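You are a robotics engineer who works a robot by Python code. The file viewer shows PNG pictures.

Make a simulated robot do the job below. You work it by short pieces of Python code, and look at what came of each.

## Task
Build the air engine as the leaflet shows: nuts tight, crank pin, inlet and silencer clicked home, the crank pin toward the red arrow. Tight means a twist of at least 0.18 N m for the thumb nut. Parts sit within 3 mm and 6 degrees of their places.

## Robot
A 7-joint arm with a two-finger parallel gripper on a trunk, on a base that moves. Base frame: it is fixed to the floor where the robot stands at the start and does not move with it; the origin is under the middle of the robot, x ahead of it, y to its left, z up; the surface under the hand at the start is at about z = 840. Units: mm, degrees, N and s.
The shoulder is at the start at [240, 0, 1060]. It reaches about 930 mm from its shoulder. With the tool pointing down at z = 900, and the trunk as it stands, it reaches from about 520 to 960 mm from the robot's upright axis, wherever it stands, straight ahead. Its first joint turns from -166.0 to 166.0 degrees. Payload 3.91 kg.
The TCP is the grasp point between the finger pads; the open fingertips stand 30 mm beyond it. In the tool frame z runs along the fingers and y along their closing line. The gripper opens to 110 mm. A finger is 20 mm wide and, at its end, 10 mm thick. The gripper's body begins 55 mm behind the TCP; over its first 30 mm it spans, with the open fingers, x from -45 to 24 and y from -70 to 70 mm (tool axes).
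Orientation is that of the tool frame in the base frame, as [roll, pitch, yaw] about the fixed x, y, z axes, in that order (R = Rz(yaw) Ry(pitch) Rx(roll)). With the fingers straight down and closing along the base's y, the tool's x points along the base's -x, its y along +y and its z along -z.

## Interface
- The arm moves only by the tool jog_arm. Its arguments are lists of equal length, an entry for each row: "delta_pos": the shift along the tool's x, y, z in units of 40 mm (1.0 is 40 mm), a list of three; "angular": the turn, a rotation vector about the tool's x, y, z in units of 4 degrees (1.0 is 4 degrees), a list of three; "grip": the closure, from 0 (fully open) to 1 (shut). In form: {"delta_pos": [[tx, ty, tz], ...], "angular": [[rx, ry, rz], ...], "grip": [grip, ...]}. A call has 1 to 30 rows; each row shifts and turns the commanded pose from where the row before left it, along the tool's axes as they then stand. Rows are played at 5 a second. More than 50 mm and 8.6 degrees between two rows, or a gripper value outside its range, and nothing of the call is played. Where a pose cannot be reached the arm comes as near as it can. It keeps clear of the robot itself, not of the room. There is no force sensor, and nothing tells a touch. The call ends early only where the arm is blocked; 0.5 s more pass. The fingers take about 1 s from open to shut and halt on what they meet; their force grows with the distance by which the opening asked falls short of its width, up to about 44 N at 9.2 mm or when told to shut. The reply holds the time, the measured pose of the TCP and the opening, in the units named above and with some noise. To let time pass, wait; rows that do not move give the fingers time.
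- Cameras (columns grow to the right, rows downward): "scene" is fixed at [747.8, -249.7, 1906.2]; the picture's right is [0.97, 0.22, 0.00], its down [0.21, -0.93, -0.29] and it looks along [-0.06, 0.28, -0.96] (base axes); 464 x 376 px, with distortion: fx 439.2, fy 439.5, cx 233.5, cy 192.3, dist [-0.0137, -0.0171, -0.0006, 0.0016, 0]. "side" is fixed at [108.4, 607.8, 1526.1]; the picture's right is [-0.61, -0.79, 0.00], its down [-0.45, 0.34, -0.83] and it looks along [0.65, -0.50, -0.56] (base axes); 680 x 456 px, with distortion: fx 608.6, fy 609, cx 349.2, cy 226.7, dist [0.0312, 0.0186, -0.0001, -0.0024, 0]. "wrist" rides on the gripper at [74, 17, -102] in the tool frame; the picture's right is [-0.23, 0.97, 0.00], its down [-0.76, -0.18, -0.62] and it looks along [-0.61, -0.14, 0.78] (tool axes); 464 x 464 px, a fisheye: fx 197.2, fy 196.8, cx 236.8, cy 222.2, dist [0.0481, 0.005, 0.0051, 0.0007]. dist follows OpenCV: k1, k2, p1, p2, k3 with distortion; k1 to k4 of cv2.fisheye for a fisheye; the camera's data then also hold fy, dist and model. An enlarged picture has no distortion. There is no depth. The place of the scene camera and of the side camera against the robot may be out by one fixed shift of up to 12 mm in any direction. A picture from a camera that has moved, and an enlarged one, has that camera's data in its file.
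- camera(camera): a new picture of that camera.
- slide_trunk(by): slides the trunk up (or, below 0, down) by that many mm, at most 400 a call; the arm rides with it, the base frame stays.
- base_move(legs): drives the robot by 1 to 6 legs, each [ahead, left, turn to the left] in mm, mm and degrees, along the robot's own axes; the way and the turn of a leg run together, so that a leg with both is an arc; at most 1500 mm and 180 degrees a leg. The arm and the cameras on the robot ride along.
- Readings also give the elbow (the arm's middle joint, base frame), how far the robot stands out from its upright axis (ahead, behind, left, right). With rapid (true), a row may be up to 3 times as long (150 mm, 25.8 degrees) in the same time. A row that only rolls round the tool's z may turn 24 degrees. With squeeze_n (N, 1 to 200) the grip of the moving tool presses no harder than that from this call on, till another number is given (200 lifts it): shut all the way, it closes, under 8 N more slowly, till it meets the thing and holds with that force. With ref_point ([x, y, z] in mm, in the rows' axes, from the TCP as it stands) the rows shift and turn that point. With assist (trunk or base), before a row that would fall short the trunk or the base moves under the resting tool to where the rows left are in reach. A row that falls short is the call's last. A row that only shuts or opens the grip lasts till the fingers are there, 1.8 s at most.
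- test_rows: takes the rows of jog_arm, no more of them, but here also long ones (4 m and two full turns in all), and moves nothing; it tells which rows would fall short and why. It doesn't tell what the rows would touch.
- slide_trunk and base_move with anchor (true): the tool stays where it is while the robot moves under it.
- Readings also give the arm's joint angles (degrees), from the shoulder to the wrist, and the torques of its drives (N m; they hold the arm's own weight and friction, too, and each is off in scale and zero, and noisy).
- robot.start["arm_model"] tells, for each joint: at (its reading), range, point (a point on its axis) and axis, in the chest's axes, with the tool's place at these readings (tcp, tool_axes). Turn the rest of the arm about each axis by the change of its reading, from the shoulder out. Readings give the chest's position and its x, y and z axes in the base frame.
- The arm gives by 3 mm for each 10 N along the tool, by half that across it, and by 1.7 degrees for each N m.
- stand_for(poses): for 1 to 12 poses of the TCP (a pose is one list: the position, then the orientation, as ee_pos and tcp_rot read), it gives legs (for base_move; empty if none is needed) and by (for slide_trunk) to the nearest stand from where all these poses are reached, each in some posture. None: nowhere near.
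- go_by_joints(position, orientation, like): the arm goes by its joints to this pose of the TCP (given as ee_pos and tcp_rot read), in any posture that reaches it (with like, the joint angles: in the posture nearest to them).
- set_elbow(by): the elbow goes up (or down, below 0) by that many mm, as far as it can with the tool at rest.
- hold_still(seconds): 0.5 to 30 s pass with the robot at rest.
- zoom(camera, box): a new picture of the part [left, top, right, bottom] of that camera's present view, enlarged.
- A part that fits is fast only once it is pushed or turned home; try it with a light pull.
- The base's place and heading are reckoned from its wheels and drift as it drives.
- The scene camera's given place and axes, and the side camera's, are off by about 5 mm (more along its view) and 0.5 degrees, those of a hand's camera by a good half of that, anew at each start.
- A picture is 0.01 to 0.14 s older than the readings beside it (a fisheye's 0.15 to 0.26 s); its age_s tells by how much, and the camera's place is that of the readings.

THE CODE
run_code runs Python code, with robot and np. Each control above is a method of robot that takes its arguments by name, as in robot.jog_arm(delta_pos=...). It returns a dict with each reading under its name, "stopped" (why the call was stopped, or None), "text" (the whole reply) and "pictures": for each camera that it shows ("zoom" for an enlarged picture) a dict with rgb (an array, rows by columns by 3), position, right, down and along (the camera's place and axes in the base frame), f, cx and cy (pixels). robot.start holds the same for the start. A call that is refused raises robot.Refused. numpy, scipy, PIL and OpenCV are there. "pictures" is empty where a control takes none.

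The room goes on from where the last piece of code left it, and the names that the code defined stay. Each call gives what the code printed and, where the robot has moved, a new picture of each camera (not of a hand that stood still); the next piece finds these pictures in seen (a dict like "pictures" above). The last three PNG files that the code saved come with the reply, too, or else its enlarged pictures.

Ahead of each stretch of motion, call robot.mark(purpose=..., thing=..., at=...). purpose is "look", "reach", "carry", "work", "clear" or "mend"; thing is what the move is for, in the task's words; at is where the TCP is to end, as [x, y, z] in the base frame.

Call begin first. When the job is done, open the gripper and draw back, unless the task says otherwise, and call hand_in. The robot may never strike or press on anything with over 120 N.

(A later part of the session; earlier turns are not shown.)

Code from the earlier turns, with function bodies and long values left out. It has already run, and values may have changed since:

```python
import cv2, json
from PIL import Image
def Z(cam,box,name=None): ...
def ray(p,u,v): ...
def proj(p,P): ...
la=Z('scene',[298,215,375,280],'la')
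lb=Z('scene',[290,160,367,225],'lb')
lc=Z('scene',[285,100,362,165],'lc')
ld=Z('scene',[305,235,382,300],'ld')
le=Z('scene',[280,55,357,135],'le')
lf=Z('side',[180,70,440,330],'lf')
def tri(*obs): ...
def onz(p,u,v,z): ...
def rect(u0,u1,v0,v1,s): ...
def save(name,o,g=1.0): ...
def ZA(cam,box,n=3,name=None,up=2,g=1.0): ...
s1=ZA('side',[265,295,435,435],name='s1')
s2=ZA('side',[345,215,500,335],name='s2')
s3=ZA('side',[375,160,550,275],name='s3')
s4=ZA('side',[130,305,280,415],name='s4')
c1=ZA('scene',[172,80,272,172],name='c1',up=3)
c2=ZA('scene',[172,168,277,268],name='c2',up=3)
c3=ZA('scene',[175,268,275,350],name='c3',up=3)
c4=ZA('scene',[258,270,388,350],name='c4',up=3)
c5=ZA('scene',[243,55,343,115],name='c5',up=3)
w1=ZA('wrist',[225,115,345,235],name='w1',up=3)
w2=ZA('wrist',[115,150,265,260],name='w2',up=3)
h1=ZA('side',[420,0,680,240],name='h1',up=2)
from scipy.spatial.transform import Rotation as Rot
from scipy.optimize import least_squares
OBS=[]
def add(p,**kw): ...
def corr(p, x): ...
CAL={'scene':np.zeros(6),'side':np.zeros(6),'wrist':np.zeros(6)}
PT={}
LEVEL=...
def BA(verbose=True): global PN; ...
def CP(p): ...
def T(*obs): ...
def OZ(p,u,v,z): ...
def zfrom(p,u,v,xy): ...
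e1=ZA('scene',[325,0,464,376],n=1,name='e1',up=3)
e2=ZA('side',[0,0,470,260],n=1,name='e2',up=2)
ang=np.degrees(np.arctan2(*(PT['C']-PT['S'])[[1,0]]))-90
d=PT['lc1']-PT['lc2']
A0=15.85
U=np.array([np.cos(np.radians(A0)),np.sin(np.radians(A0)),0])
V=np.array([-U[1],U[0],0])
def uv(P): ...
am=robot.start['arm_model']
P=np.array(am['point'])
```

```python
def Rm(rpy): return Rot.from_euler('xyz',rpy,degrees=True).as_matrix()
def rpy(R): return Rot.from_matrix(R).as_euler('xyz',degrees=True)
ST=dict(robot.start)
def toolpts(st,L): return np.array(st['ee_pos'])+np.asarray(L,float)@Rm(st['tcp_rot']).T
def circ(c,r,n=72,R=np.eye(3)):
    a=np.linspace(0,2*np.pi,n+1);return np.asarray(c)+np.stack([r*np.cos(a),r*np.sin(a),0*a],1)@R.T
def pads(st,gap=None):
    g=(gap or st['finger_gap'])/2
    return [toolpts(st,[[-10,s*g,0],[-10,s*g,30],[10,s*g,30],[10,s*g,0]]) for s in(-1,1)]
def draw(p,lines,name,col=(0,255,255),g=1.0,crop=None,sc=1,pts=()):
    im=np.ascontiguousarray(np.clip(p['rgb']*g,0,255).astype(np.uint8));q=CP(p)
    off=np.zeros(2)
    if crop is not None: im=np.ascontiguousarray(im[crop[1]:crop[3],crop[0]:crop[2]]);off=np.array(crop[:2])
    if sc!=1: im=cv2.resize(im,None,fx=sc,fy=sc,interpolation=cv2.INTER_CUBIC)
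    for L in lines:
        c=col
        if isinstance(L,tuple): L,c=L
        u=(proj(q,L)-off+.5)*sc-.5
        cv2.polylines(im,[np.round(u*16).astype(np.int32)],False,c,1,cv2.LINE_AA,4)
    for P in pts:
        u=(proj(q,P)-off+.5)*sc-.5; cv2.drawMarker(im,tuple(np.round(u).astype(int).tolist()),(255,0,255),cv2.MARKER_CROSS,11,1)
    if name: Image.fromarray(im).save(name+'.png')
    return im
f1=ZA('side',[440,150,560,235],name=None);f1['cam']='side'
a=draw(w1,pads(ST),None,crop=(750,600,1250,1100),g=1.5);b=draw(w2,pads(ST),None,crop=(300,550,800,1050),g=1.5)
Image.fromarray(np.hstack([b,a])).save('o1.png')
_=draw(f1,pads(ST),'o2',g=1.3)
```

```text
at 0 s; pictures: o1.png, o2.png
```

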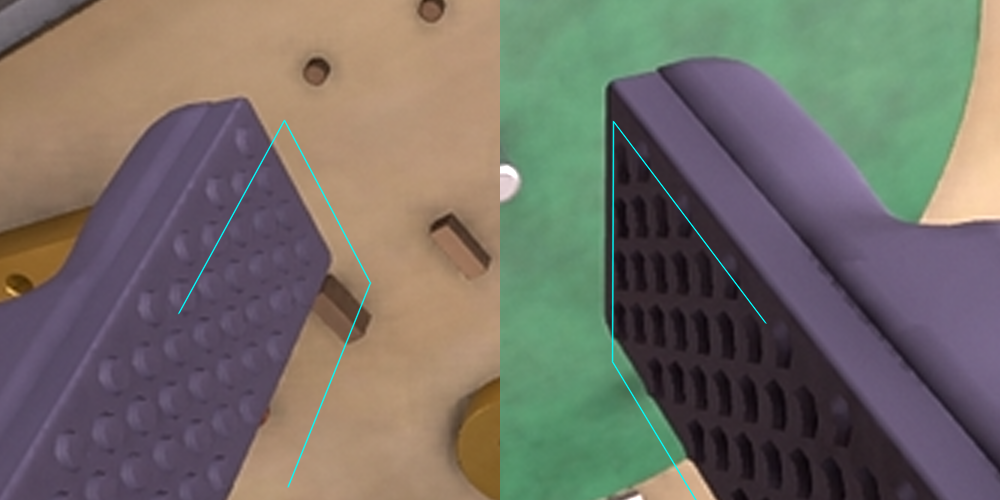

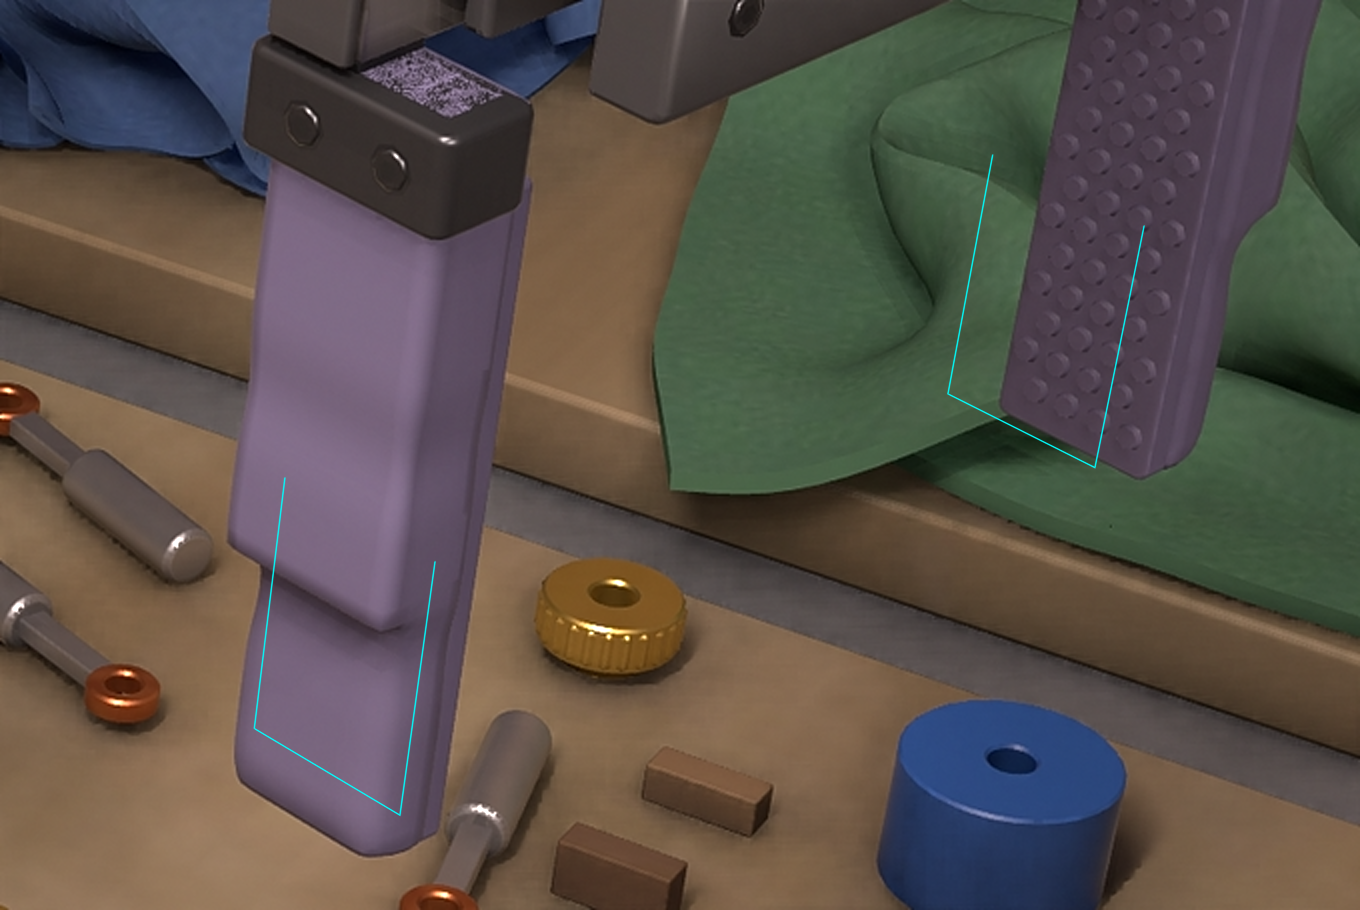

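```python
POSES={0:dict(ST)}
TOBS=[]  # (pic, pose id, tool point, u, v)
f1['pose']=0
TOBS+=[(w2,0,[10,-55.05,30],545,647),(w2,0,[-10,-55.05,30],632,810),(w1,0,[10,55.05,30],856,685),(w1,0,[-10,55.05,30],854,925),
       (f1,0,[-10,-55.05,30],999,411),(f1,0,[10,-55.05,30],1140,480),(f1,0,[10,55.05,30],438,834)]
from scipy.sparse import lil_matrix
R0=Rm(ST['tcp_rot']);M0=np.stack([w1['right'],w1['down'],w1['along']],1)
HE_R=R0.T@M0;HE_t=R0.T@(w1['position']-np.array(ST['ee_pos']))
print(HE_R,HE_t)
def toolpose(k,pn=None):
    st=POSES[k];p=np.array(st['ee_pos']);R=Rm(st['tcp_rot'])
    pn=PN.get(k,np.zeros(6)) if pn is None else pn
    return p+pn[:3],Rot.from_rotvec(np.radians(pn[3:])).as_matrix()@R
def wristcam(p,c,tp):
    q=dict(p);q['position']=tp[0]+tp[1]@HE_t;q['right'],q['down'],q['along']=(tp[1]@HE_R).T
    return corr(q,c)
def CP(p):
    if p['cam']=='wrist': return wristcam(p,CAL['wrist'],toolpose(p['pose']))
    return corr(p,CAL[p['cam']])
VERT=[]
SIGP=np.array([.3,.3,.3,.08,.08,.08])
FING=np.zeros(2)
def BA(verbose=True):
    global PN
    names=sorted({o[1] for o in OBS}); names=[n for n in names if len({(o[0]['cam'],o[0].get('pose') if o[0]['cam']=='wrist' else 0) for o in OBS if o[1]==n})>1]
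    ob=[o for o in OBS if o[1] in names]
    poses=sorted({o[0]['pose'] for o in ob if o[0]['cam']=='wrist'}|{t[1] for t in TOBS})
    X0=[PT[n] if n in PT else T(*[(o[0],o[2],o[3]) for o in ob if o[1]==n])[0] for n in names]
    x0=np.concatenate([CAL['scene'],CAL['side'],CAL['wrist'],FING,np.ravel([PN.get(k,np.zeros(6)) for k in poses]),np.ravel(X0)])
    ix={n:i for i,n in enumerate(names)};n0=20+6*len(poses)
    pics={}
    for j,o in enumerate(ob): pics.setdefault(id(o[0]),[o[0],[]])[1].append(j)
    UVo=np.array([o[2:4] for o in ob]);IX=np.array([ix[o[1]] for o in ob])
    def res(x,split=False):
        c={'scene':x[:6],'side':x[6:12],'wrist':x[12:18]};fg=x[18:20];pn=x[20:n0].reshape(-1,6);X=x[n0:].reshape(-1,3)
        tp={k:toolpose(k,pn[i]) for i,k in enumerate(poses)}
        cache={}
        def cam(p):
            if id(p) not in cache: cache[id(p)]=wristcam(p,c['wrist'],tp[p['pose']]) if p['cam']=='wrist' else corr(p,c[p['cam']])
            return cache[id(p)]
        e=np.zeros((len(ob),2))
        for p,js in pics.values(): e[js]=proj(cam(p),X[IX[js]])-UVo[js]
        et=np.array([proj(cam(p),tp[k][0]+tp[k][1]@(np.array(L)+np.array([np.sign(L[0])*fg[0],np.sign(L[1])*fg[1],0])))-[u,v] for p,k,L,u,v in TOBS])
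        if split: return e,et
        r=[e.ravel()/1.3,et.ravel()/2.5,fg/.4,c['scene']/np.array([9,9,9,.5,.5,.5]),c['side']/np.array([9,9,9,.5,.5,.5]),c['wrist']/np.array([2.5,2.5,2.5,.3,.3,.3]),(pn/SIGP).ravel()]
        for L in LEVEL:
            z=X[[ix[n] for n in L if n in ix],2]; r.append((z-z.mean())/0.2)
        return np.concatenate(r)
    s=least_squares(res,x0,loss='soft_l1',f_scale=2,x_scale='jac',max_nfev=30)
    x=s.x;CAL['scene'],CAL['side'],CAL['wrist']=x[:6],x[6:12],x[12:18];FING[:]=x[18:20]
    PN.update(zip(poses,x[20:n0].reshape(-1,6)))
    for n,X in zip(names,x[n0:].reshape(-1,3)): PT[n]=X
    e,et=res(x,True)
    if verbose:
        print({k:v.round(2) for k,v in CAL.items()},FING,'rms',np.sqrt((e**2).mean()).round(2),'tool',np.sqrt((et**2).mean()).round(2))
        print('big',[(o[0]['cam'],o[0].get('pose'),o[1],ee.round(1).tolist()) for o,ee in zip(ob,e) if np.abs(ee).max()>3.5],[(t[0]['cam'],t[1],t[2],ee.round(1).tolist()) for t,ee in zip(TOBS,et) if np.abs(ee).max()>5])
PN={}
BA();print(PN)
for n in ['washer','C','S','B','K','t0','cylA','crank']: print(n,PT[n])
```

```text
[[-0.23 -0.76 -0.61]
 [ 0.97 -0.18 -0.14]
 [-0.   -0.62  0.78]] [  74.5   16.3 -101. ]
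{'scene': array([ 3.83,  3.66,  5.81,  0.37, -0.02, -0.57]), 'side': array([-3.41, -5.29,  2.39,  0.09, -0.07, -0.01]), 'wrist': array([ 1.99,  1.23,  2.9 ,  0.2 , -0.02, -0.13])} [-0.34  0.4 ] rms 0.68 tool 0.86
big [] []
{0: array([-0.01,  0.  ,  0.  , -0.  ,  0.02, -0.01])}
washer [568.58  19.76 863.99]
C [607.51 227.95 885.19]
S [631.7  143.82 927.71]
B [668.33 291.38 937.2 ]
K [522.21 249.25 946.03]
t0 [617.02 196.56 866.87]
cylA [647.02  85.56 872.42]
crank [759.48 -70.71 868.78]
at 0 s; pictures: none, as the robot has not moved
```

```python
CMD={'p':np.array(ST['ee_pos']),'R':Rm(ST['tcp_rot']),'g':0.0}
def RT(yaw,lean=0):
    # yaw: direction (deg) in which the tool's -x (the side away from the camera) faces; lean>0: wrist leans to the camera side
    return Rot.from_euler('z',yaw,degrees=True).as_matrix()@Rot.from_euler('y',-lean,degrees=True).as_matrix()@np.diag([-1.,1,-1])
def G(gap): return float(np.clip(1-gap/110,0,1))
def plan(wps,smooth=2.0,start=None):
    c=start or CMD
    ps=[c['p']];Rs=[c['R']];gs=[c['g']];ts=[0.]
    for w in wps:
        p=np.array(w.get('p',ps[-1]),float);R=w.get('R',Rs[-1]);g=w.get('g',gs[-1])
        a=np.degrees(Rot.from_matrix(Rs[-1].T@R).magnitude())
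        dt=max(np.linalg.norm(p-ps[-1])/w.get('v',42),a/w.get('w',8),w.get('n',0),1e-3)
        ps.append(p);Rs.append(R);gs.append(g);ts.append(ts[-1]+dt)
    n=int(np.ceil(ts[-1]+smooth-1e-6));ts=np.array(ts)*((n-smooth)/ts[-1])
    ps=np.array(ps);from scipy.spatial.transform import Slerp
    sl=Slerp(ts,Rot.from_matrix(Rs));out=[]
    for i in range(1,n+1):
        tt=np.clip(i-np.linspace(0,smooth,21),0,ts[-1])
        p=np.array([np.interp(tt,ts,ps[:,k]).mean() for k in range(3)])
        out.append((p,sl(tt).mean().as_matrix(),float(np.interp(tt,ts,gs).mean())))
    return out
def torows(path,start=None):
    c=start or CMD;p0,R0=c['p'],c['R'];D=[];A=[];Gs=[]
    for p,R,g in path:
        D.append((R0.T@(p-p0)/40).round(5).tolist());A.append((np.degrees(Rot.from_matrix(R0.T@R).as_rotvec())/4).round(5).tolist());Gs.append(round(min(1,max(0,g)),4));p0,R0=p,R
    return dict(delta_pos=D,angular=A,grip=Gs)
LOG=[]
def show(r):
    e=np.array(r['ee_pos'])-CMD['p'];a=np.degrees(Rot.from_matrix(Rm(r['tcp_rot'])@CMD['R'].T).as_rotvec())
    print('t',r['time_s'],'pos',r['ee_pos'],'err',e.round(1),a.round(2),'gap',r['finger_gap'],'q',r['joint angles'],'tq',r['joint torques'],'elb',r['elbow'],'chest',r['chest position'],'STOP '+str(r['stopped']) if r['stopped'] else '')
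def play(path,quiet=False,**kw):
    global ST
    for i in range(0,len(path),30):
        pa=path[i:i+30]
        r=robot.jog_arm(**torows(pa),**kw)
        CMD['p'],CMD['R'],CMD['g']=pa[-1]
        ST={k:v for k,v in r.items() if k!='pictures'};LOG.append((dict(CMD),ST))
        if not quiet or r['stopped']: show(r)
        if r['stopped']: print(r['text']);raise RuntimeError('stopped')
    return r
def go(*wps,smooth=2.0,quiet=False,**kw): return play(plan(wps,smooth),quiet,**kw)
def test(*wps,smooth=2.0):
    pa=plan(wps,smooth)
    if len(pa)>30: pa=pa[len(pa)%2==0::2]
    r=robot.test_rows(**torows(pa));print(len(pa),r['text'])
# arm model
AP=np.array(am['point']);AX=np.array(am['axis']);AX=AX/np.linalg.norm(AX,axis=1)[:,None];AQ=np.array(am['at']);RNG=np.array(am['range'])
def FK(q,chest=None):
    R=np.eye(3);t=np.array(ST['chest position'] if chest is None else chest,float);pts=[];axs=[]
    for i in range(7):
        pts.append(R@AP[i]+t);axs.append(R@AX[i])
        Ri=Rot.from_rotvec(AX[i]*np.radians(q[i]-AQ[i])).as_matrix()
        t=R@(AP[i]-Ri@AP[i])+t;R=R@Ri
    return R@np.array(am['tcp'])+t,R@np.array(am['tool_axes']).T,np.array(pts),np.array(axs)
def IK(p,R,q0,it=30):
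    q=np.array(q0,float)
    for i in range(it):
        pp,RR,pts,axs=FK(q)
        e=np.r_[p-pp,200*Rot.from_matrix(R@RR.T).as_rotvec()]
        if np.linalg.norm(e)<.05: break
        J=np.vstack([np.cross(axs,pp-pts).T,200*axs.T])
        dq=J.T@np.linalg.solve(J@J.T+25*np.eye(6),e);q=np.clip(q+np.degrees(dq)*min(1,.2/np.abs(dq).max()),RNG[:,0],RNG[:,1])
    return q,np.linalg.norm(e)
print(FK(ST['joint angles'])[0],RT(0).round(2))
W0=PT['washer']
test(dict(p=W0+[0,0,90],R=RT(A0),g=G(45)),dict(p=W0+[0,0,26]))
PT['black']=OZ(c4,1141,667,853+34.5)
for yaw,lean in((30,35),(35,40),(20,35)):
    R=RT(yaw,lean);p=PT['black']-[0,0,15]-R[:,2]*18
    test(dict(p=[750,-250,1050],R=R),dict(p=p))
for lean in (25,30,35):
    R=RT(0,lean);p=np.array([842,411,865])-R[:,2]*18
    test(dict(p=[650,400,1050],R=R),dict(p=p))
```

```text
[ 467.29  116.14 1188.76] [[-1.  0.  0.]
 [ 0.  1.  0.]
 [ 0.  0. -1.]]
11 every row is in reach
22 would fall short: row 11, 12, 13, 14, 15, 16, 17, 18, 19, 20, 21, 22 (row 11: joint 7 at its end (1 is at the shoulder); short by 18.0 mm and 2.0 degrees; another posture of the arm reaches the last pose; with assist the robot looks for a place from which the rows are in reach)
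22 would fall short: row 11, 12, 13, 14, 15, 16, 17, 18, 19, 20, 21, 22 (row 11: joint 7 at its end (1 is at the shoulder); short by 38.0 mm and 4.0 degrees; another posture of the arm reaches the last pose; with assist the robot looks for a place from which the rows are in reach)
22 would fall short: row 12, 13, 14, 16, 18, 19, 20, 21 (row 12: joint 7 at its end (1 is at the shoulder); short by 13.0 mm and 1.0 degrees; another posture of the arm reaches the last pose; with assist the robot looks for a place from which the rows are in reach)
17 every row is in reach
17 every row is in reach
17 every row is in reach
at 0 s; pictures: scene, wrist, side
```

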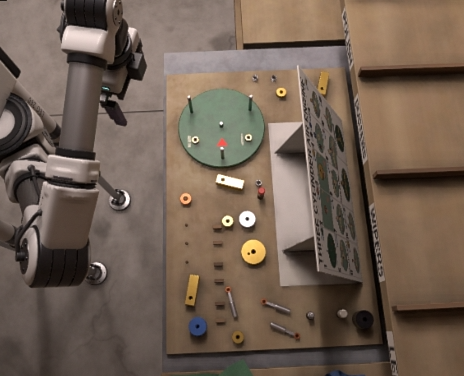

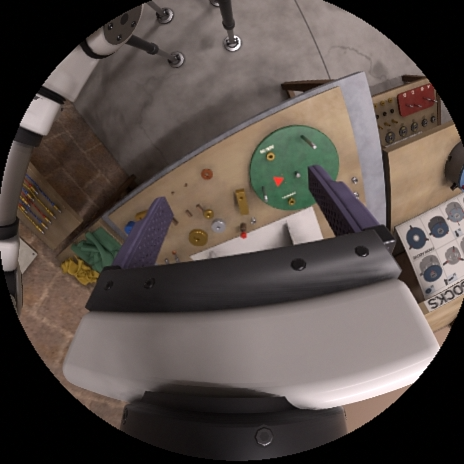

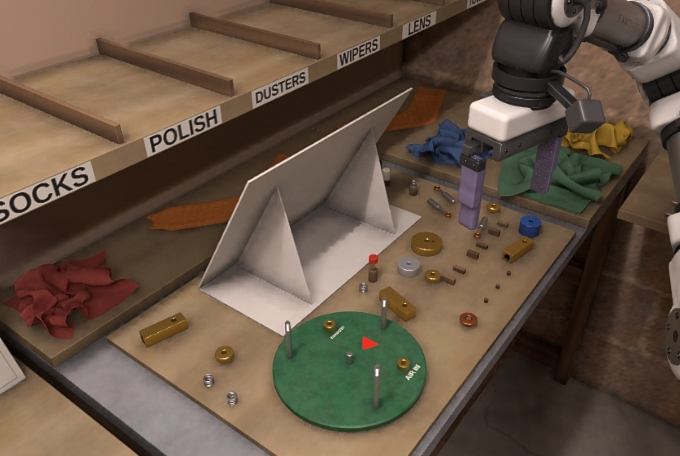

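```python
W0=PT['washer'].copy()
robot.mark(purpose='reach',thing='washer',at=(W0+[0,0,25]).tolist())
r=go(dict(p=W0+[-10,10,130],R=RT(-5),g=G(46)),dict(p=W0+[0,0,62],v=30))
print(r['text'])
p=r['pictures']['wrist'];R=Rm(r['tcp_rot']);print(R.T@(p['position']-np.array(r['ee_pos'])),HE_t)
print(np.degrees(Rot.from_matrix((R.T@np.stack([p['right'],p['down'],p['along']],1))@HE_R.T).as_rotvec()))
```

```text
t 2.8 pos [569.4, 19.5, 924.7] err [ 0.8 -0.3 -1.3] [ 0.38 -0.23  0.  ] gap 45.6 q [65.4, 94.7, -79.5, 136.0, -79.2, 93.6, -103.5] tq [0.07, 15.9, 8.98, -0.45, -0.07, 0.13, 0.0] elb [421.3, -310.2, 1097.9] chest [140.2, -0.5, 1062.3] 
time_s: 2.8
ee_pos: [569.4, 19.5, 924.7]
tcp_rot: [179.6, 0.2, 175.0]
finger_gap: 45.6
joint angles: [65.4, 94.7, -79.5, 136.0, -79.2, 93.6, -103.5]
joint torques: [0.07, 15.9, 8.98, -0.45, -0.07, 0.13, 0.0]
elbow: [421.3, -310.2, 1097.9]
joints allow a turn about the tool's z of: [230.0, -70.0]
trunk travel left (down, up): [-575.0, 107.0]
robot x, y, heading: [2.2, 0.4, -0.0]
stands out: [615.0, 340.0, 340.0, 372.0]
chest position: [140.2, -0.5, 1062.3]
chest axes: [[1.0, 0.0, 0.0], [0.0, 1.0, 0.0], [0.0, 0.0, 1.0]]
Traceback (most recent call last):
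  File "code18", line 5, in <module>
    p=r['pictures']['wrist'];R=Rm(r['tcp_rot']);print(R.T@(p['position']-np.array(r['ee_pos'])),HE_t)
      ~~~~~~~~~~~~~^^^^^^^^^
KeyError: 'wrist'
at 3 s; pictures: scene, wrist, side
```

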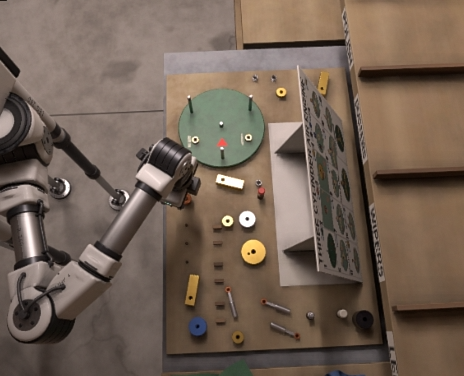

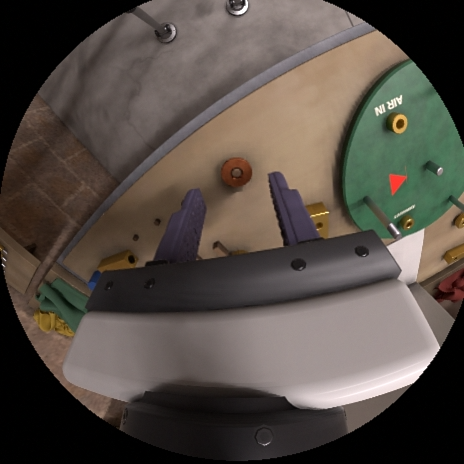

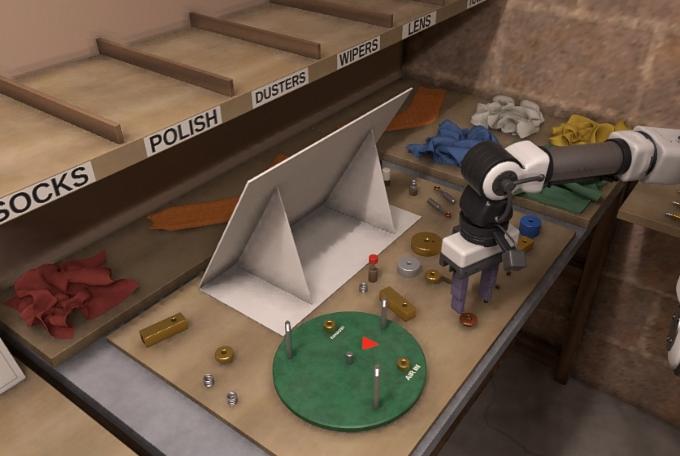

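```python
BASE={k:{a:b for a,b in robot.start['pictures'][k].items() if a!='rgb'} for k in('scene','side','wrist')}
for k in BASE: BASE[k]['cam']=k
SZ={'scene':(464,376),'side':(680,456),'wrist':(464,464)}
def curpose():
    for k,s in POSES.items():
        if s.get('time_s')==ST['time_s']: return k
    k=len(POSES);POSES[k]=dict(ST);return k
def ZP(cam,P,half,name=None,up=2,n=2,g=1.0):
    k=curpose();b=dict(BASE[cam]);b['pose']=k
    c=proj(CP(b),np.array(P,float));w,h=SZ[cam];hv=half*h/w
    box=[max(0,c[0]-half),max(0,c[1]-hv),min(w,c[0]+half),min(h,c[1]+hv)]
    p=ZA(cam,box,n=n,name=name,up=up,g=g);p['cam']=cam;p['pose']=k
    return p
w3=ZP('wrist',W0+[8,0,15],62,'w3',up=2,g=1.3)
w4=ZP('wrist',PT['t0']+[-10,-15,10],62,'w4',up=2,g=1.3)
f2=ZP('side',W0+[0,0,25],57,'f2',g=1.3)
R=Rm(ST['tcp_rot']);print(R.T@(w3['position']-np.array(ST['ee_pos'])),HE_t)
print(np.degrees(Rot.from_matrix((R.T@np.stack([w3['right'],w3['down'],w3['along']],1))@HE_R.T).as_rotvec()))
print(w3['f'],w4['f'])
for p,ns in((w3,['washer']),(w4,['air','t0','tL','tR','C','S','exh'])): print({n:proj(CP(p),PT[n]).round(0) for n in ns})
```

```text
[  75.61   16.45 -101.15] [  74.5   16.3 -101. ]
[0.11 0.1  0.04]
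1333.8 408.2
{'washer': array([444., 387.])}
{'air': array([512., 599.]), 't0': array([506., 755.]), 'tL': array([439., 754.]), 'tR': array([444., 810.]), 'C': array([671., 722.]), 'S': array([466., 916.]), 'exh': array([506., 883.])}
at 3 s; pictures: w3.png, w4.png, f2.png
```

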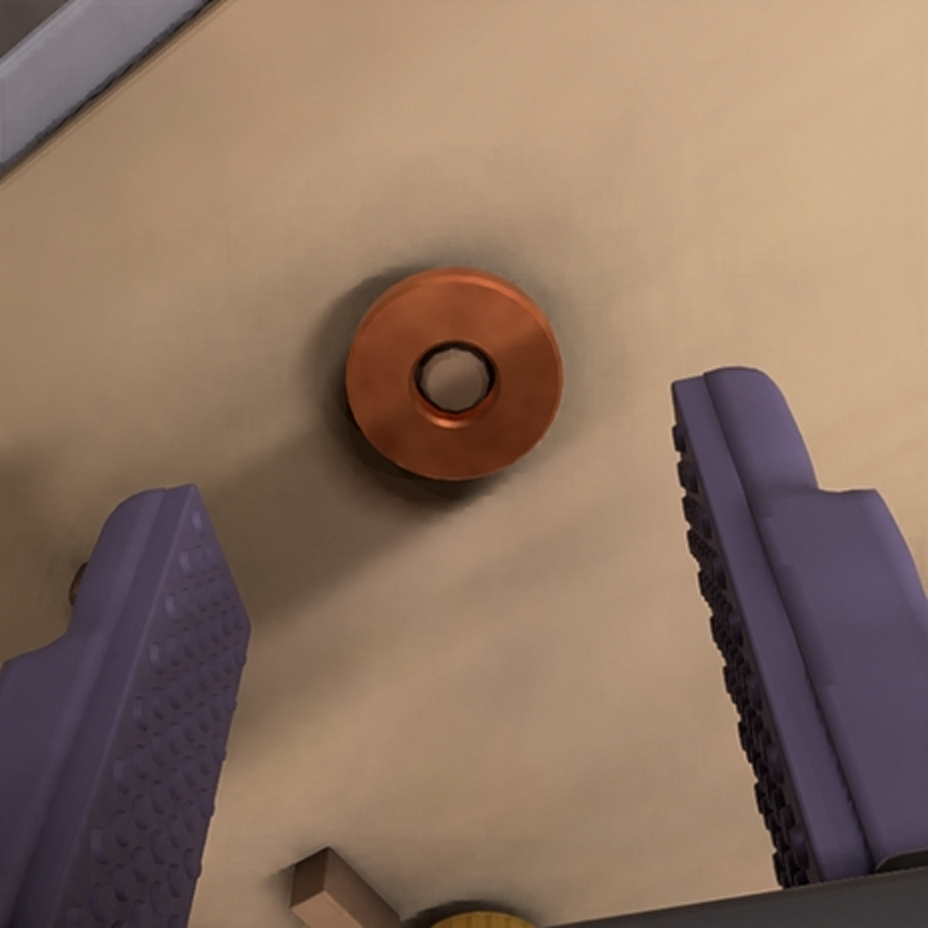

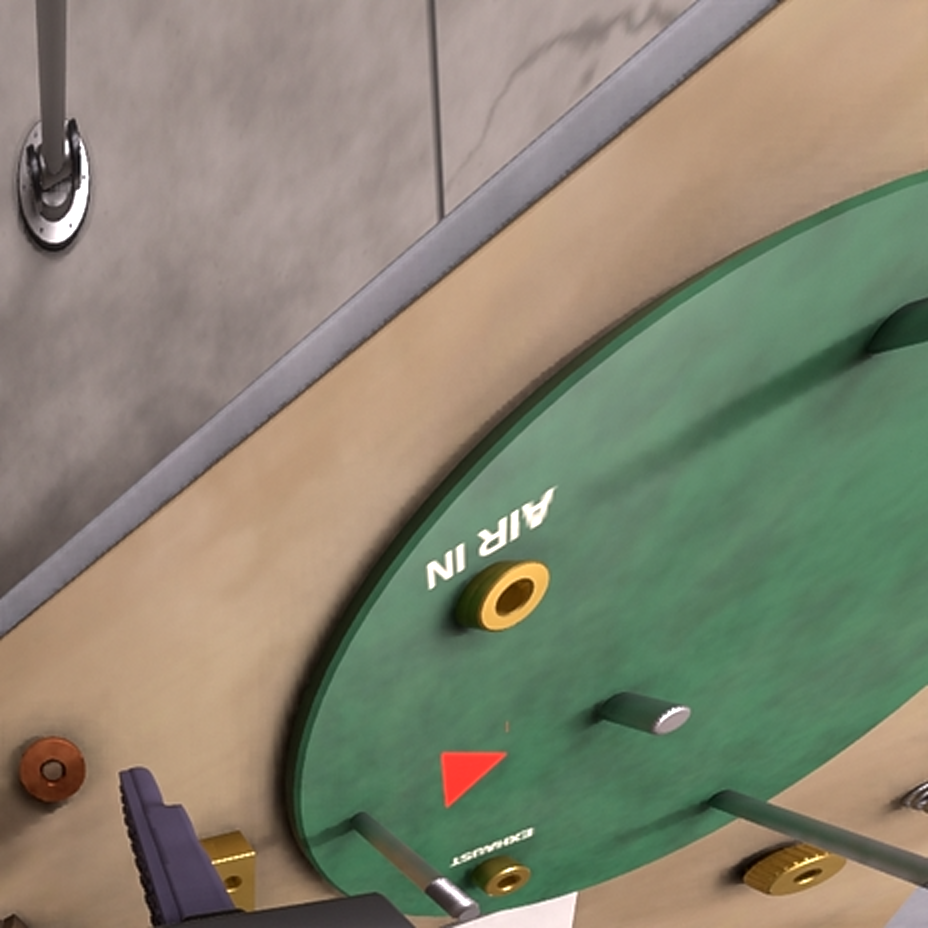

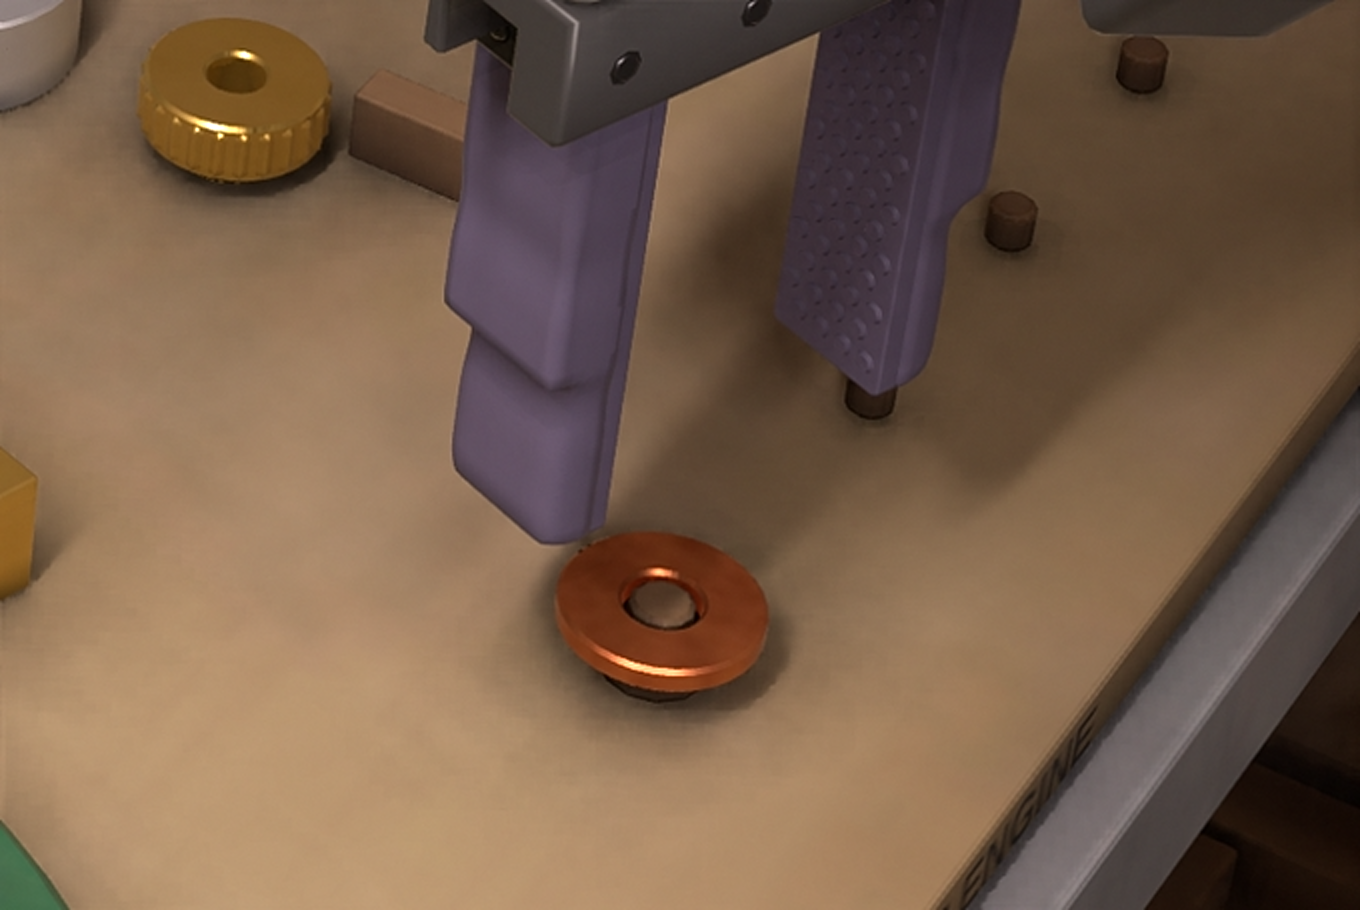

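```python
def campose(p):
    M=np.stack([p['right'],p['down'],p['along']],1);U_,_,Vt=np.linalg.svd(M);return np.array(p['position']),U_@Vt
POSES[0]['cam']=campose(w1);POSES[1]['cam']=campose(w3);ST['cam']=campose(w3)
HEL=[POSES[0],POSES[1]]
def updHE():
    global HE_t,HE_R
    HE_t=np.mean([Rm(s['tcp_rot']).T@(s['cam'][0]-np.array(s['ee_pos'])) for s in HEL],0)
    HE_R=Rot.from_matrix([Rm(s['tcp_rot']).T@s['cam'][1] for s in HEL]).mean().as_matrix()
updHE()
def tpose(st):
    R=st['cam'][1]@HE_R.T;return st['cam'][0]-R@HE_t,R
def toolpose(k,pn=None):
    p,R=tpose(POSES[k]);pn=PN.get(k,np.zeros(6)) if pn is None else pn
    return p+pn[:3],Rot.from_rotvec(np.radians(pn[3:])).as_matrix()@R
add(w3,washer=(454,380));add(f2,washer=(662,602),nut1=(236,70),peg2=(1012,207),peg3=(1143,50))
add(w4,air=(514,597),t0=(508,753),tL=(441,753),tR=(446,809),C=(673,719),S=(468,913),exh=(507,880),nut3=(807,874))
TOBS+=[(w3,1,[10,-22.8,30],194,484),(w3,1,[-10,-22.8,30],252,631),(w3,1,[10,22.8,30],671,382),(f2,1,[-10,-22.8,30],774,318),(f2,1,[10,-22.8,30],876,396),(f2,1,[10,22.8,30],604,527)]
BA();print(PN)
for n in ['washer','C','S','B','K','t0','cylA','crank']: print(n,PT[n])
print(toolpose(1)[0],rpy(toolpose(1)[1]),CMD['p'])
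```

```text
{'scene': array([ 3.88,  3.05,  4.68,  0.42, -0.04, -0.5 ]), 'side': array([-5.35, -5.91, -0.13,  0.03, -0.01, -0.  ]), 'wrist': array([ 2.37,  2.17,  1.59,  0.28, -0.02, -0.05])} [-0.19  1.23] rms 0.67 tool 7.1
big [] [('wrist', 1, [10, -22.8, 30], [17.4, -3.7]), ('wrist', 1, [-10, -22.8, 30], [15.1, -6.3]), ('wrist', 1, [10, 22.8, 30], [-24.2, 5.2])]
{0: array([-0.26,  0.3 , -0.05,  0.06,  0.09,  0.05]), 1: array([ 0.25, -0.3 ,  0.05,  0.01, -0.05, -0.05])}
washer [567.6   21.13 864.27]
C [606.89 229.65 885.51]
S [631.19 145.25 927.99]
B [667.96 293.08 937.5 ]
K [521.67 250.96 946.47]
t0 [616.42 198.19 867.13]
cylA [646.39  86.94 872.55]
crank [758.81 -69.58 868.75]
[569.    19.21 924.77] [179.64   0.2  174.93] [568.58  19.76 925.99]
at 3 s; pictures: none, as the robot has not moved
```

```python
def upd(r):
    global ST
    ST={k:v for k,v in r.items() if k!='pictures'}
    ST['cam']=campose(robot.camera(camera='wrist')['pictures']['wrist']);HEL.append(ST);LOG.append((dict(CMD),ST))
def show(r):
    p,R=tpose(ST);e=p-CMD['p'];a=np.degrees(Rot.from_matrix(R@CMD['R'].T).as_rotvec())
    print('t',r['time_s'],'pos',p.round(1),'err',e.round(2),a.round(2),'rd',(np.array(r['ee_pos'])-p).round(1),'gap',r['finger_gap'],'q',r['joint angles'],'tq',r['joint torques'],'elb',r['elbow'],'STOP '+str(r['stopped']) if r['stopped'] else '')
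def hold(s=0.5,quiet=False):
    r=robot.hold_still(seconds=s);upd(r)
    if not quiet: show(r)
def play(path,quiet=False,**kw):
    for i in range(0,len(path),30):
        pa=path[i:i+30]
        r=robot.jog_arm(**torows(pa),**kw)
        CMD['p'],CMD['R'],CMD['g']=pa[-1]
        upd(r)
        if not quiet or r['stopped']: show(r)
        if r['stopped']: print(r['text']);raise RuntimeError('stopped')
    return r
_plan=plan
def plan(wps,smooth=2.0,start=None):
    out=_plan(wps,smooth,start);g=(start or CMD)['g'];gs=[o[2] for o in out]
    # no change of the opening by under 3.5 mm, unless it is the whole change
    res=[]
    for i,(p,R,gi) in enumerate(out):
        j=i
        while j+1<len(gs) and abs(gs[j+1]-gs[j])>1e-6: j+=1
        tgt=gs[j]
        if abs(gi-g)>1e-6:
            if abs(tgt-gi)*110<3.5: g=tgt
            elif abs(gi-g)*110>=3.5: g=gi
        res.append((p,R,g))
    return res
hold();
w5=ZP('wrist',W0+[8,0,15],62,'w5',up=2,g=1.3)
```

```text
t 3.3 pos [568.7  19.5 924.9] err [ 0.16 -0.28 -1.07] [ 0.32 -0.17 -0.02] rd [ 0.6  0.  -0.1] gap 45.6 q [65.4, 94.7, -79.4, 136.0, -79.2, 93.6, -103.5] tq [-0.09, 15.83, 8.56, -0.32, -0.09, 0.1, -0.06] elb [421.3, -310.2, 1097.9]
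at 3 s; pictures: scene, wrist, side, w5.png
```

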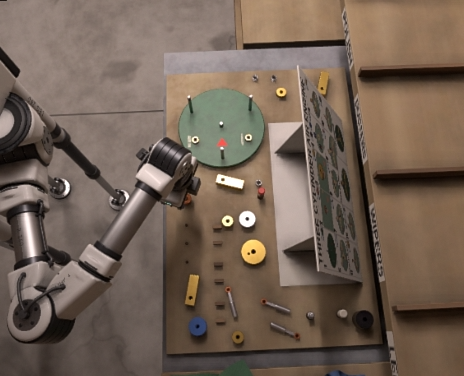

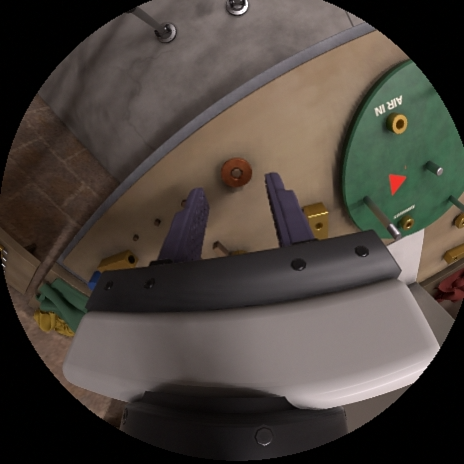

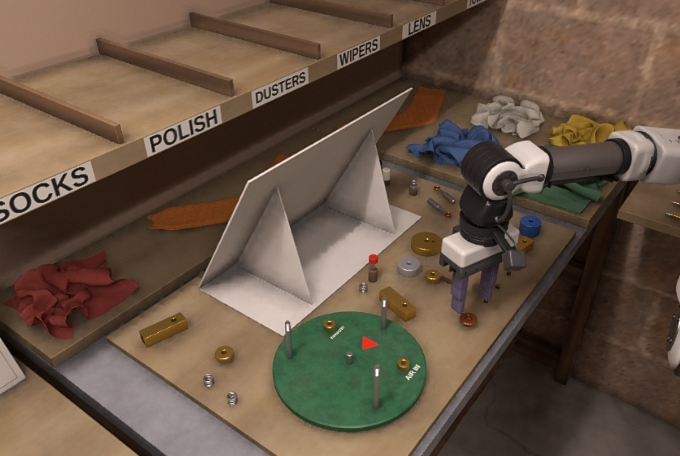

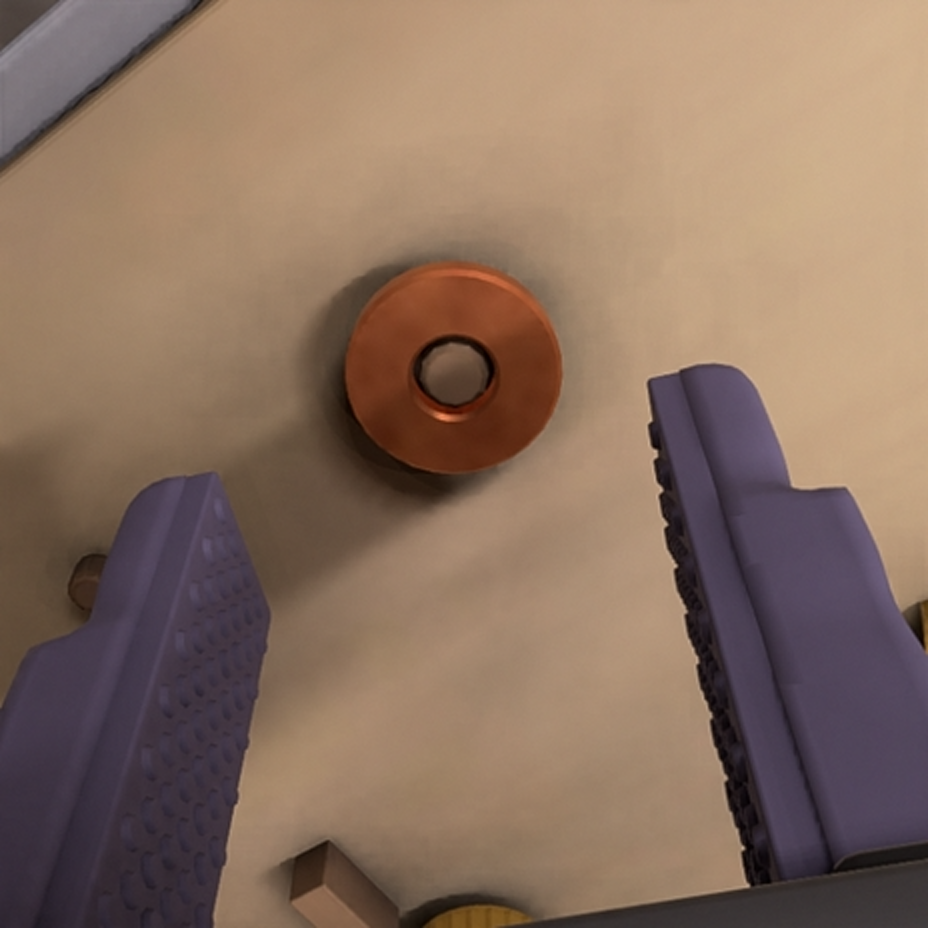

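```python
def tpose(st): return np.array(st['ee_pos']),Rm(st['tcp_rot'])
def show(r):
    p,R=tpose(ST);e=p-CMD['p'];a=np.degrees(Rot.from_matrix(R@CMD['R'].T).as_rotvec())
    cd=ST['cam'][0]-(p+R@HE_t)
    print('t',r['time_s'],'pos',p.round(1),'err',e.round(2),a.round(2),'cam',cd.round(1),'gap',r['finger_gap'],'q',r['joint angles'],'tq',r['joint torques'],'elb',r['elbow'],'STOP '+str(r['stopped']) if r['stopped'] else '')
TOBS[:]=[t for t in TOBS if t[0] is not w3]
w5['pose']=1
TOBS+=[(w5,1,[10,-22.8,30],216,471),(w5,1,[-10,-22.8,30],272,616),(w5,1,[10,22.8,30],647,379)]
add(w5,washer=(454,374))
BA();print(PN)
for n in ['washer','C','S','B','K','t0','cylA','crank']: print(n,PT[n])
W0=PT['washer'].copy()
zb=np.mean([zfrom(s2,551,811,PT['cA3'])[2],zfrom(s4,205,352,PT['cC2'])[2],zfrom(s3,1062,814,PT['cB2'])[2]]);print('board',zb)
L=[circ(W0+[0,0,0],14.3),circ(W0+[0,0,-.6],15),circ(W0+[0,0,-3.4],15),circ(W0,5.5)]
a=draw(f2,L,None,crop=(520,490,800,730),sc=2,g=1.3);b=draw(w5,L,None,crop=(320,250,600,490),sc=2,g=1.3)
Image.fromarray(np.hstack([a,b])).save('o1.png')
```

```text
{'scene': array([ 4.63,  2.88,  4.96,  0.39, -0.05, -0.68]), 'side': array([-2.87, -5.05,  0.26,  0.07, -0.17, -0.08]), 'wrist': array([ 1.84,  1.88,  2.58,  0.19,  0.11, -0.12])} [-0.28  0.66] rms 0.67 tool 1.33
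big [] []
{0: array([ 0.02,  0.35, -0.09,  0.03,  0.04,  0.07]), 1: array([-0.03, -0.35,  0.09, -0.02, -0.02, -0.04])}
washer [568.44  20.73 863.77]
C [607.12 229.32 884.97]
S [631.62 145.01 927.45]
B [667.94 292.94 937.04]
K [521.73 250.41 945.89]
t0 [616.76 197.89 866.62]
cylA [647.03  86.76 872.12]
crank [759.95 -69.45 868.41]
board 852.94576323287
at 3 s; pictures: o1.png
```

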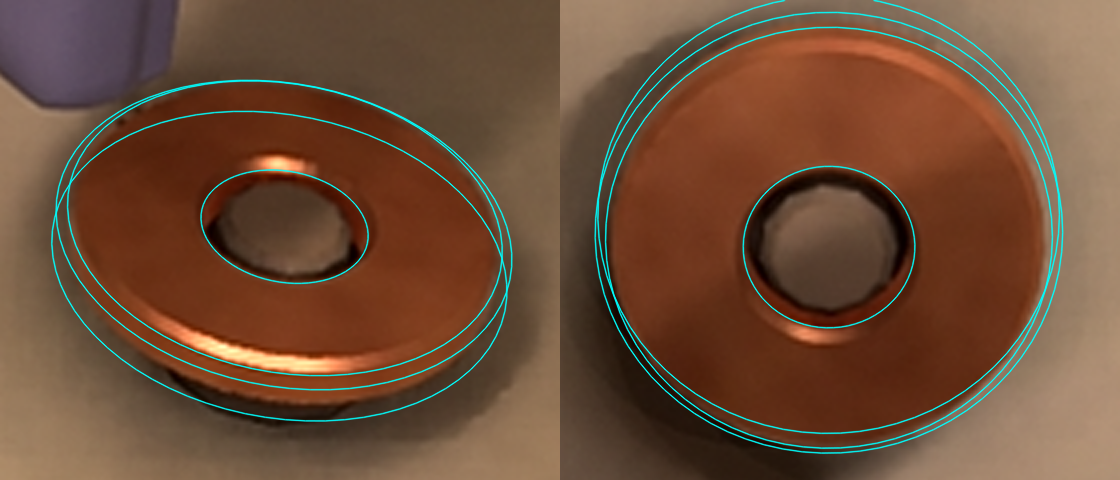

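```python
def err(): return np.array(ST['ee_pos'])-CMD['p']
def grip(g,quiet=False,**kw): return play([(CMD['p'],CMD['R'],g)],quiet,**kw)
R=RT(-5)
tg=np.array([W0[0],W0[1],889.0])
go(dict(p=tg-err()*[1,1,1],v=18))
grip(1.0,squeeze_n=25)
C0=PT['C'].copy()
robot.mark(purpose='carry',thing='washer',at=[C0[0],C0[1],897])
go(dict(p=CMD['p']+[0,0,25],v=14),dict(p=[585,120,935]),dict(p=[C0[0]-.6,C0[1]+.3,C0[2]+30+9],v=35))
hold()
w6=ZP('wrist',C0+[0,0,5],45,'w6',up=2,g=1.3)
f3=ZP('side',C0+[0,0,5],57,'f3',g=1.3)
```

```text
t 4.5 pos [567.2  21.  888.5] err [-0.52  0.01 -1.69] [ 0.38 -0.23  0.  ] cam [0.9 0.8 0.3] gap 45.6 q [65.2, 92.5, -85.1, 137.2, -84.8, 91.2, -102.8] tq [-0.23, 15.6, 8.16, 0.41, -0.18, 0.03, -0.08] elb [420.2, -310.8, 1078.7] 
t 6.0 pos [567.3  20.8 888.3] err [-0.42 -0.19 -1.89] [ 0.28 -0.23  0.  ] cam [0.7 0.7 0.3] gap 26.8 q [65.2, 92.5, -85.2, 137.2, -84.8, 91.2, -102.8] tq [-0.13, 15.5, 8.4, 0.2, -0.1, 0.05, -0.05] elb [420.2, -310.8, 1078.7] 
t 8.5 pos [605.  231.1 924.5] err [-1.52  1.48  0.53] [ 0.18 -0.22 -0.1 ] cam [ 1.9  0.  -0.2] gap 26.8 q [26.9, 99.0, -85.2, 116.9, -79.9, 90.2, -84.5] tq [-0.36, 17.85, 10.0, -0.4, -0.08, 0.05, 0.04] elb [573.9, -128.9, 1120.0] 
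t 9.0 pos [604.9 230.8 924.4] err [-1.62  1.18  0.43] [ 0.28 -0.23 -0.1 ] cam [ 1.9  0.1 -0.1] gap 26.8 q [27.0, 99.0, -85.2, 117.0, -79.9, 90.2, -84.5] tq [-0.17, 18.21, 10.22, -0.33, -0.07, 0.11, -0.09] elb [572.0, -131.5, 1124.4]
at 9 s; pictures: scene, wrist, side, w6.png, f3.png
```

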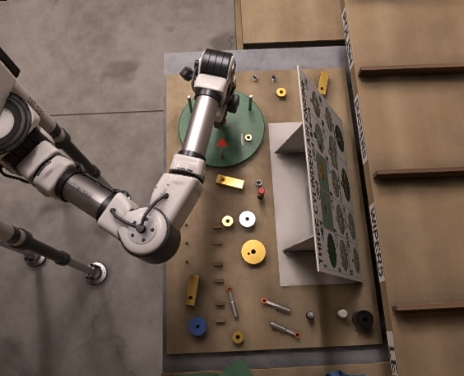

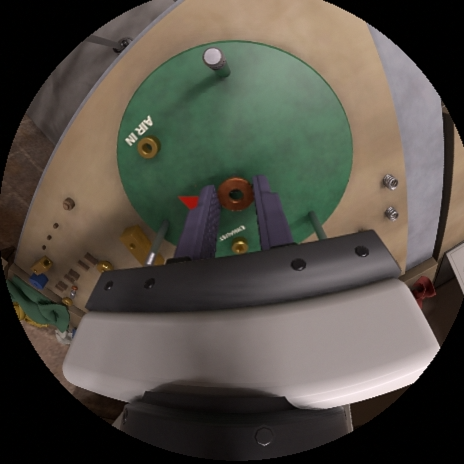

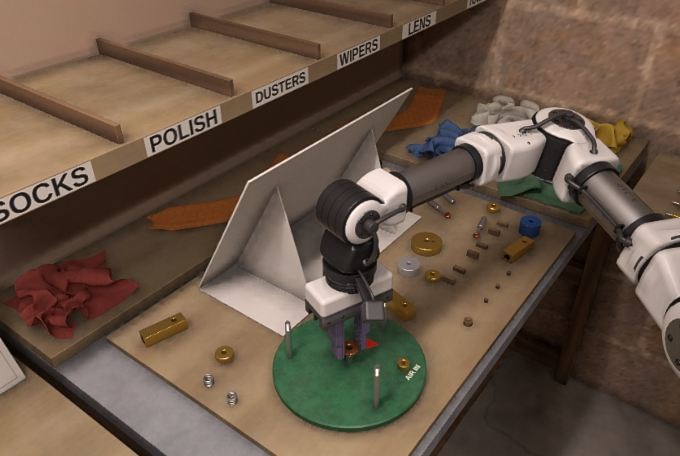

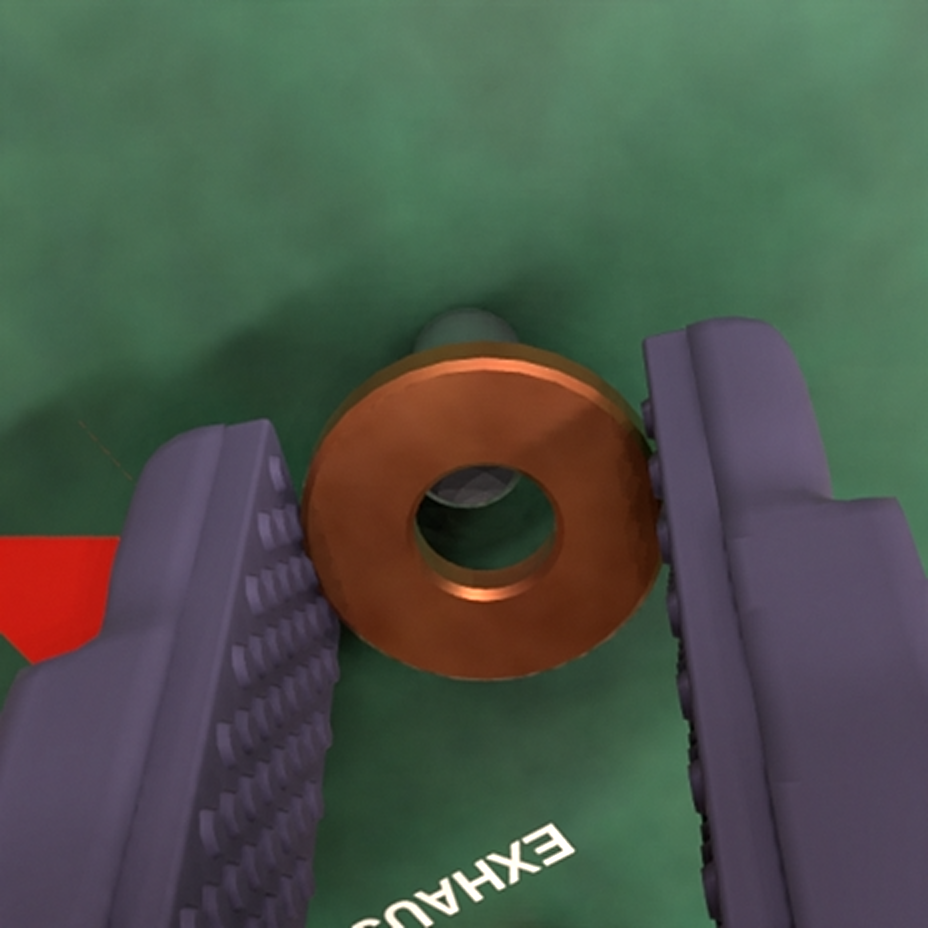

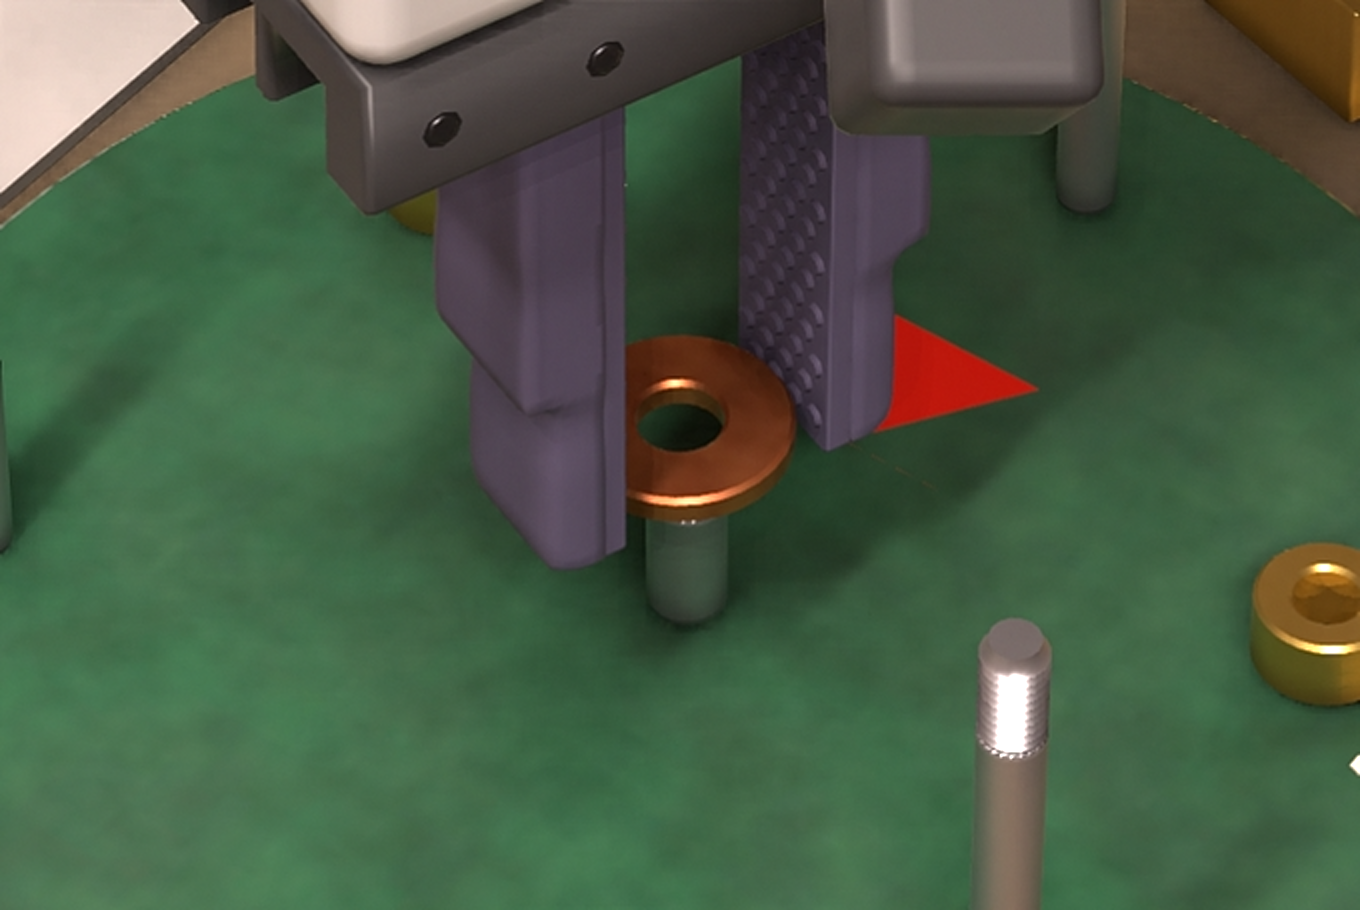

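```python
w7=ZP('wrist',[570,215,880],112,'w7',up=3,g=1.2)
print({n:proj(CP(w7),PT[n]).round(0) for n in ['K','air','exh','tL','tR','t0','washer']},w7['pose'],w7['f'])
```

```text
{'K': array([867., 402.]), 'air': array([592., 893.]), 'exh': array([ 992., 1308.]), 'tL': array([ 745., 1108.]), 'tR': array([ 829., 1191.]), 't0': array([ 858., 1109.]), 'washer': array([ 128., 1136.])} 3 760.5
at 9 s; pictures: w7.png
```

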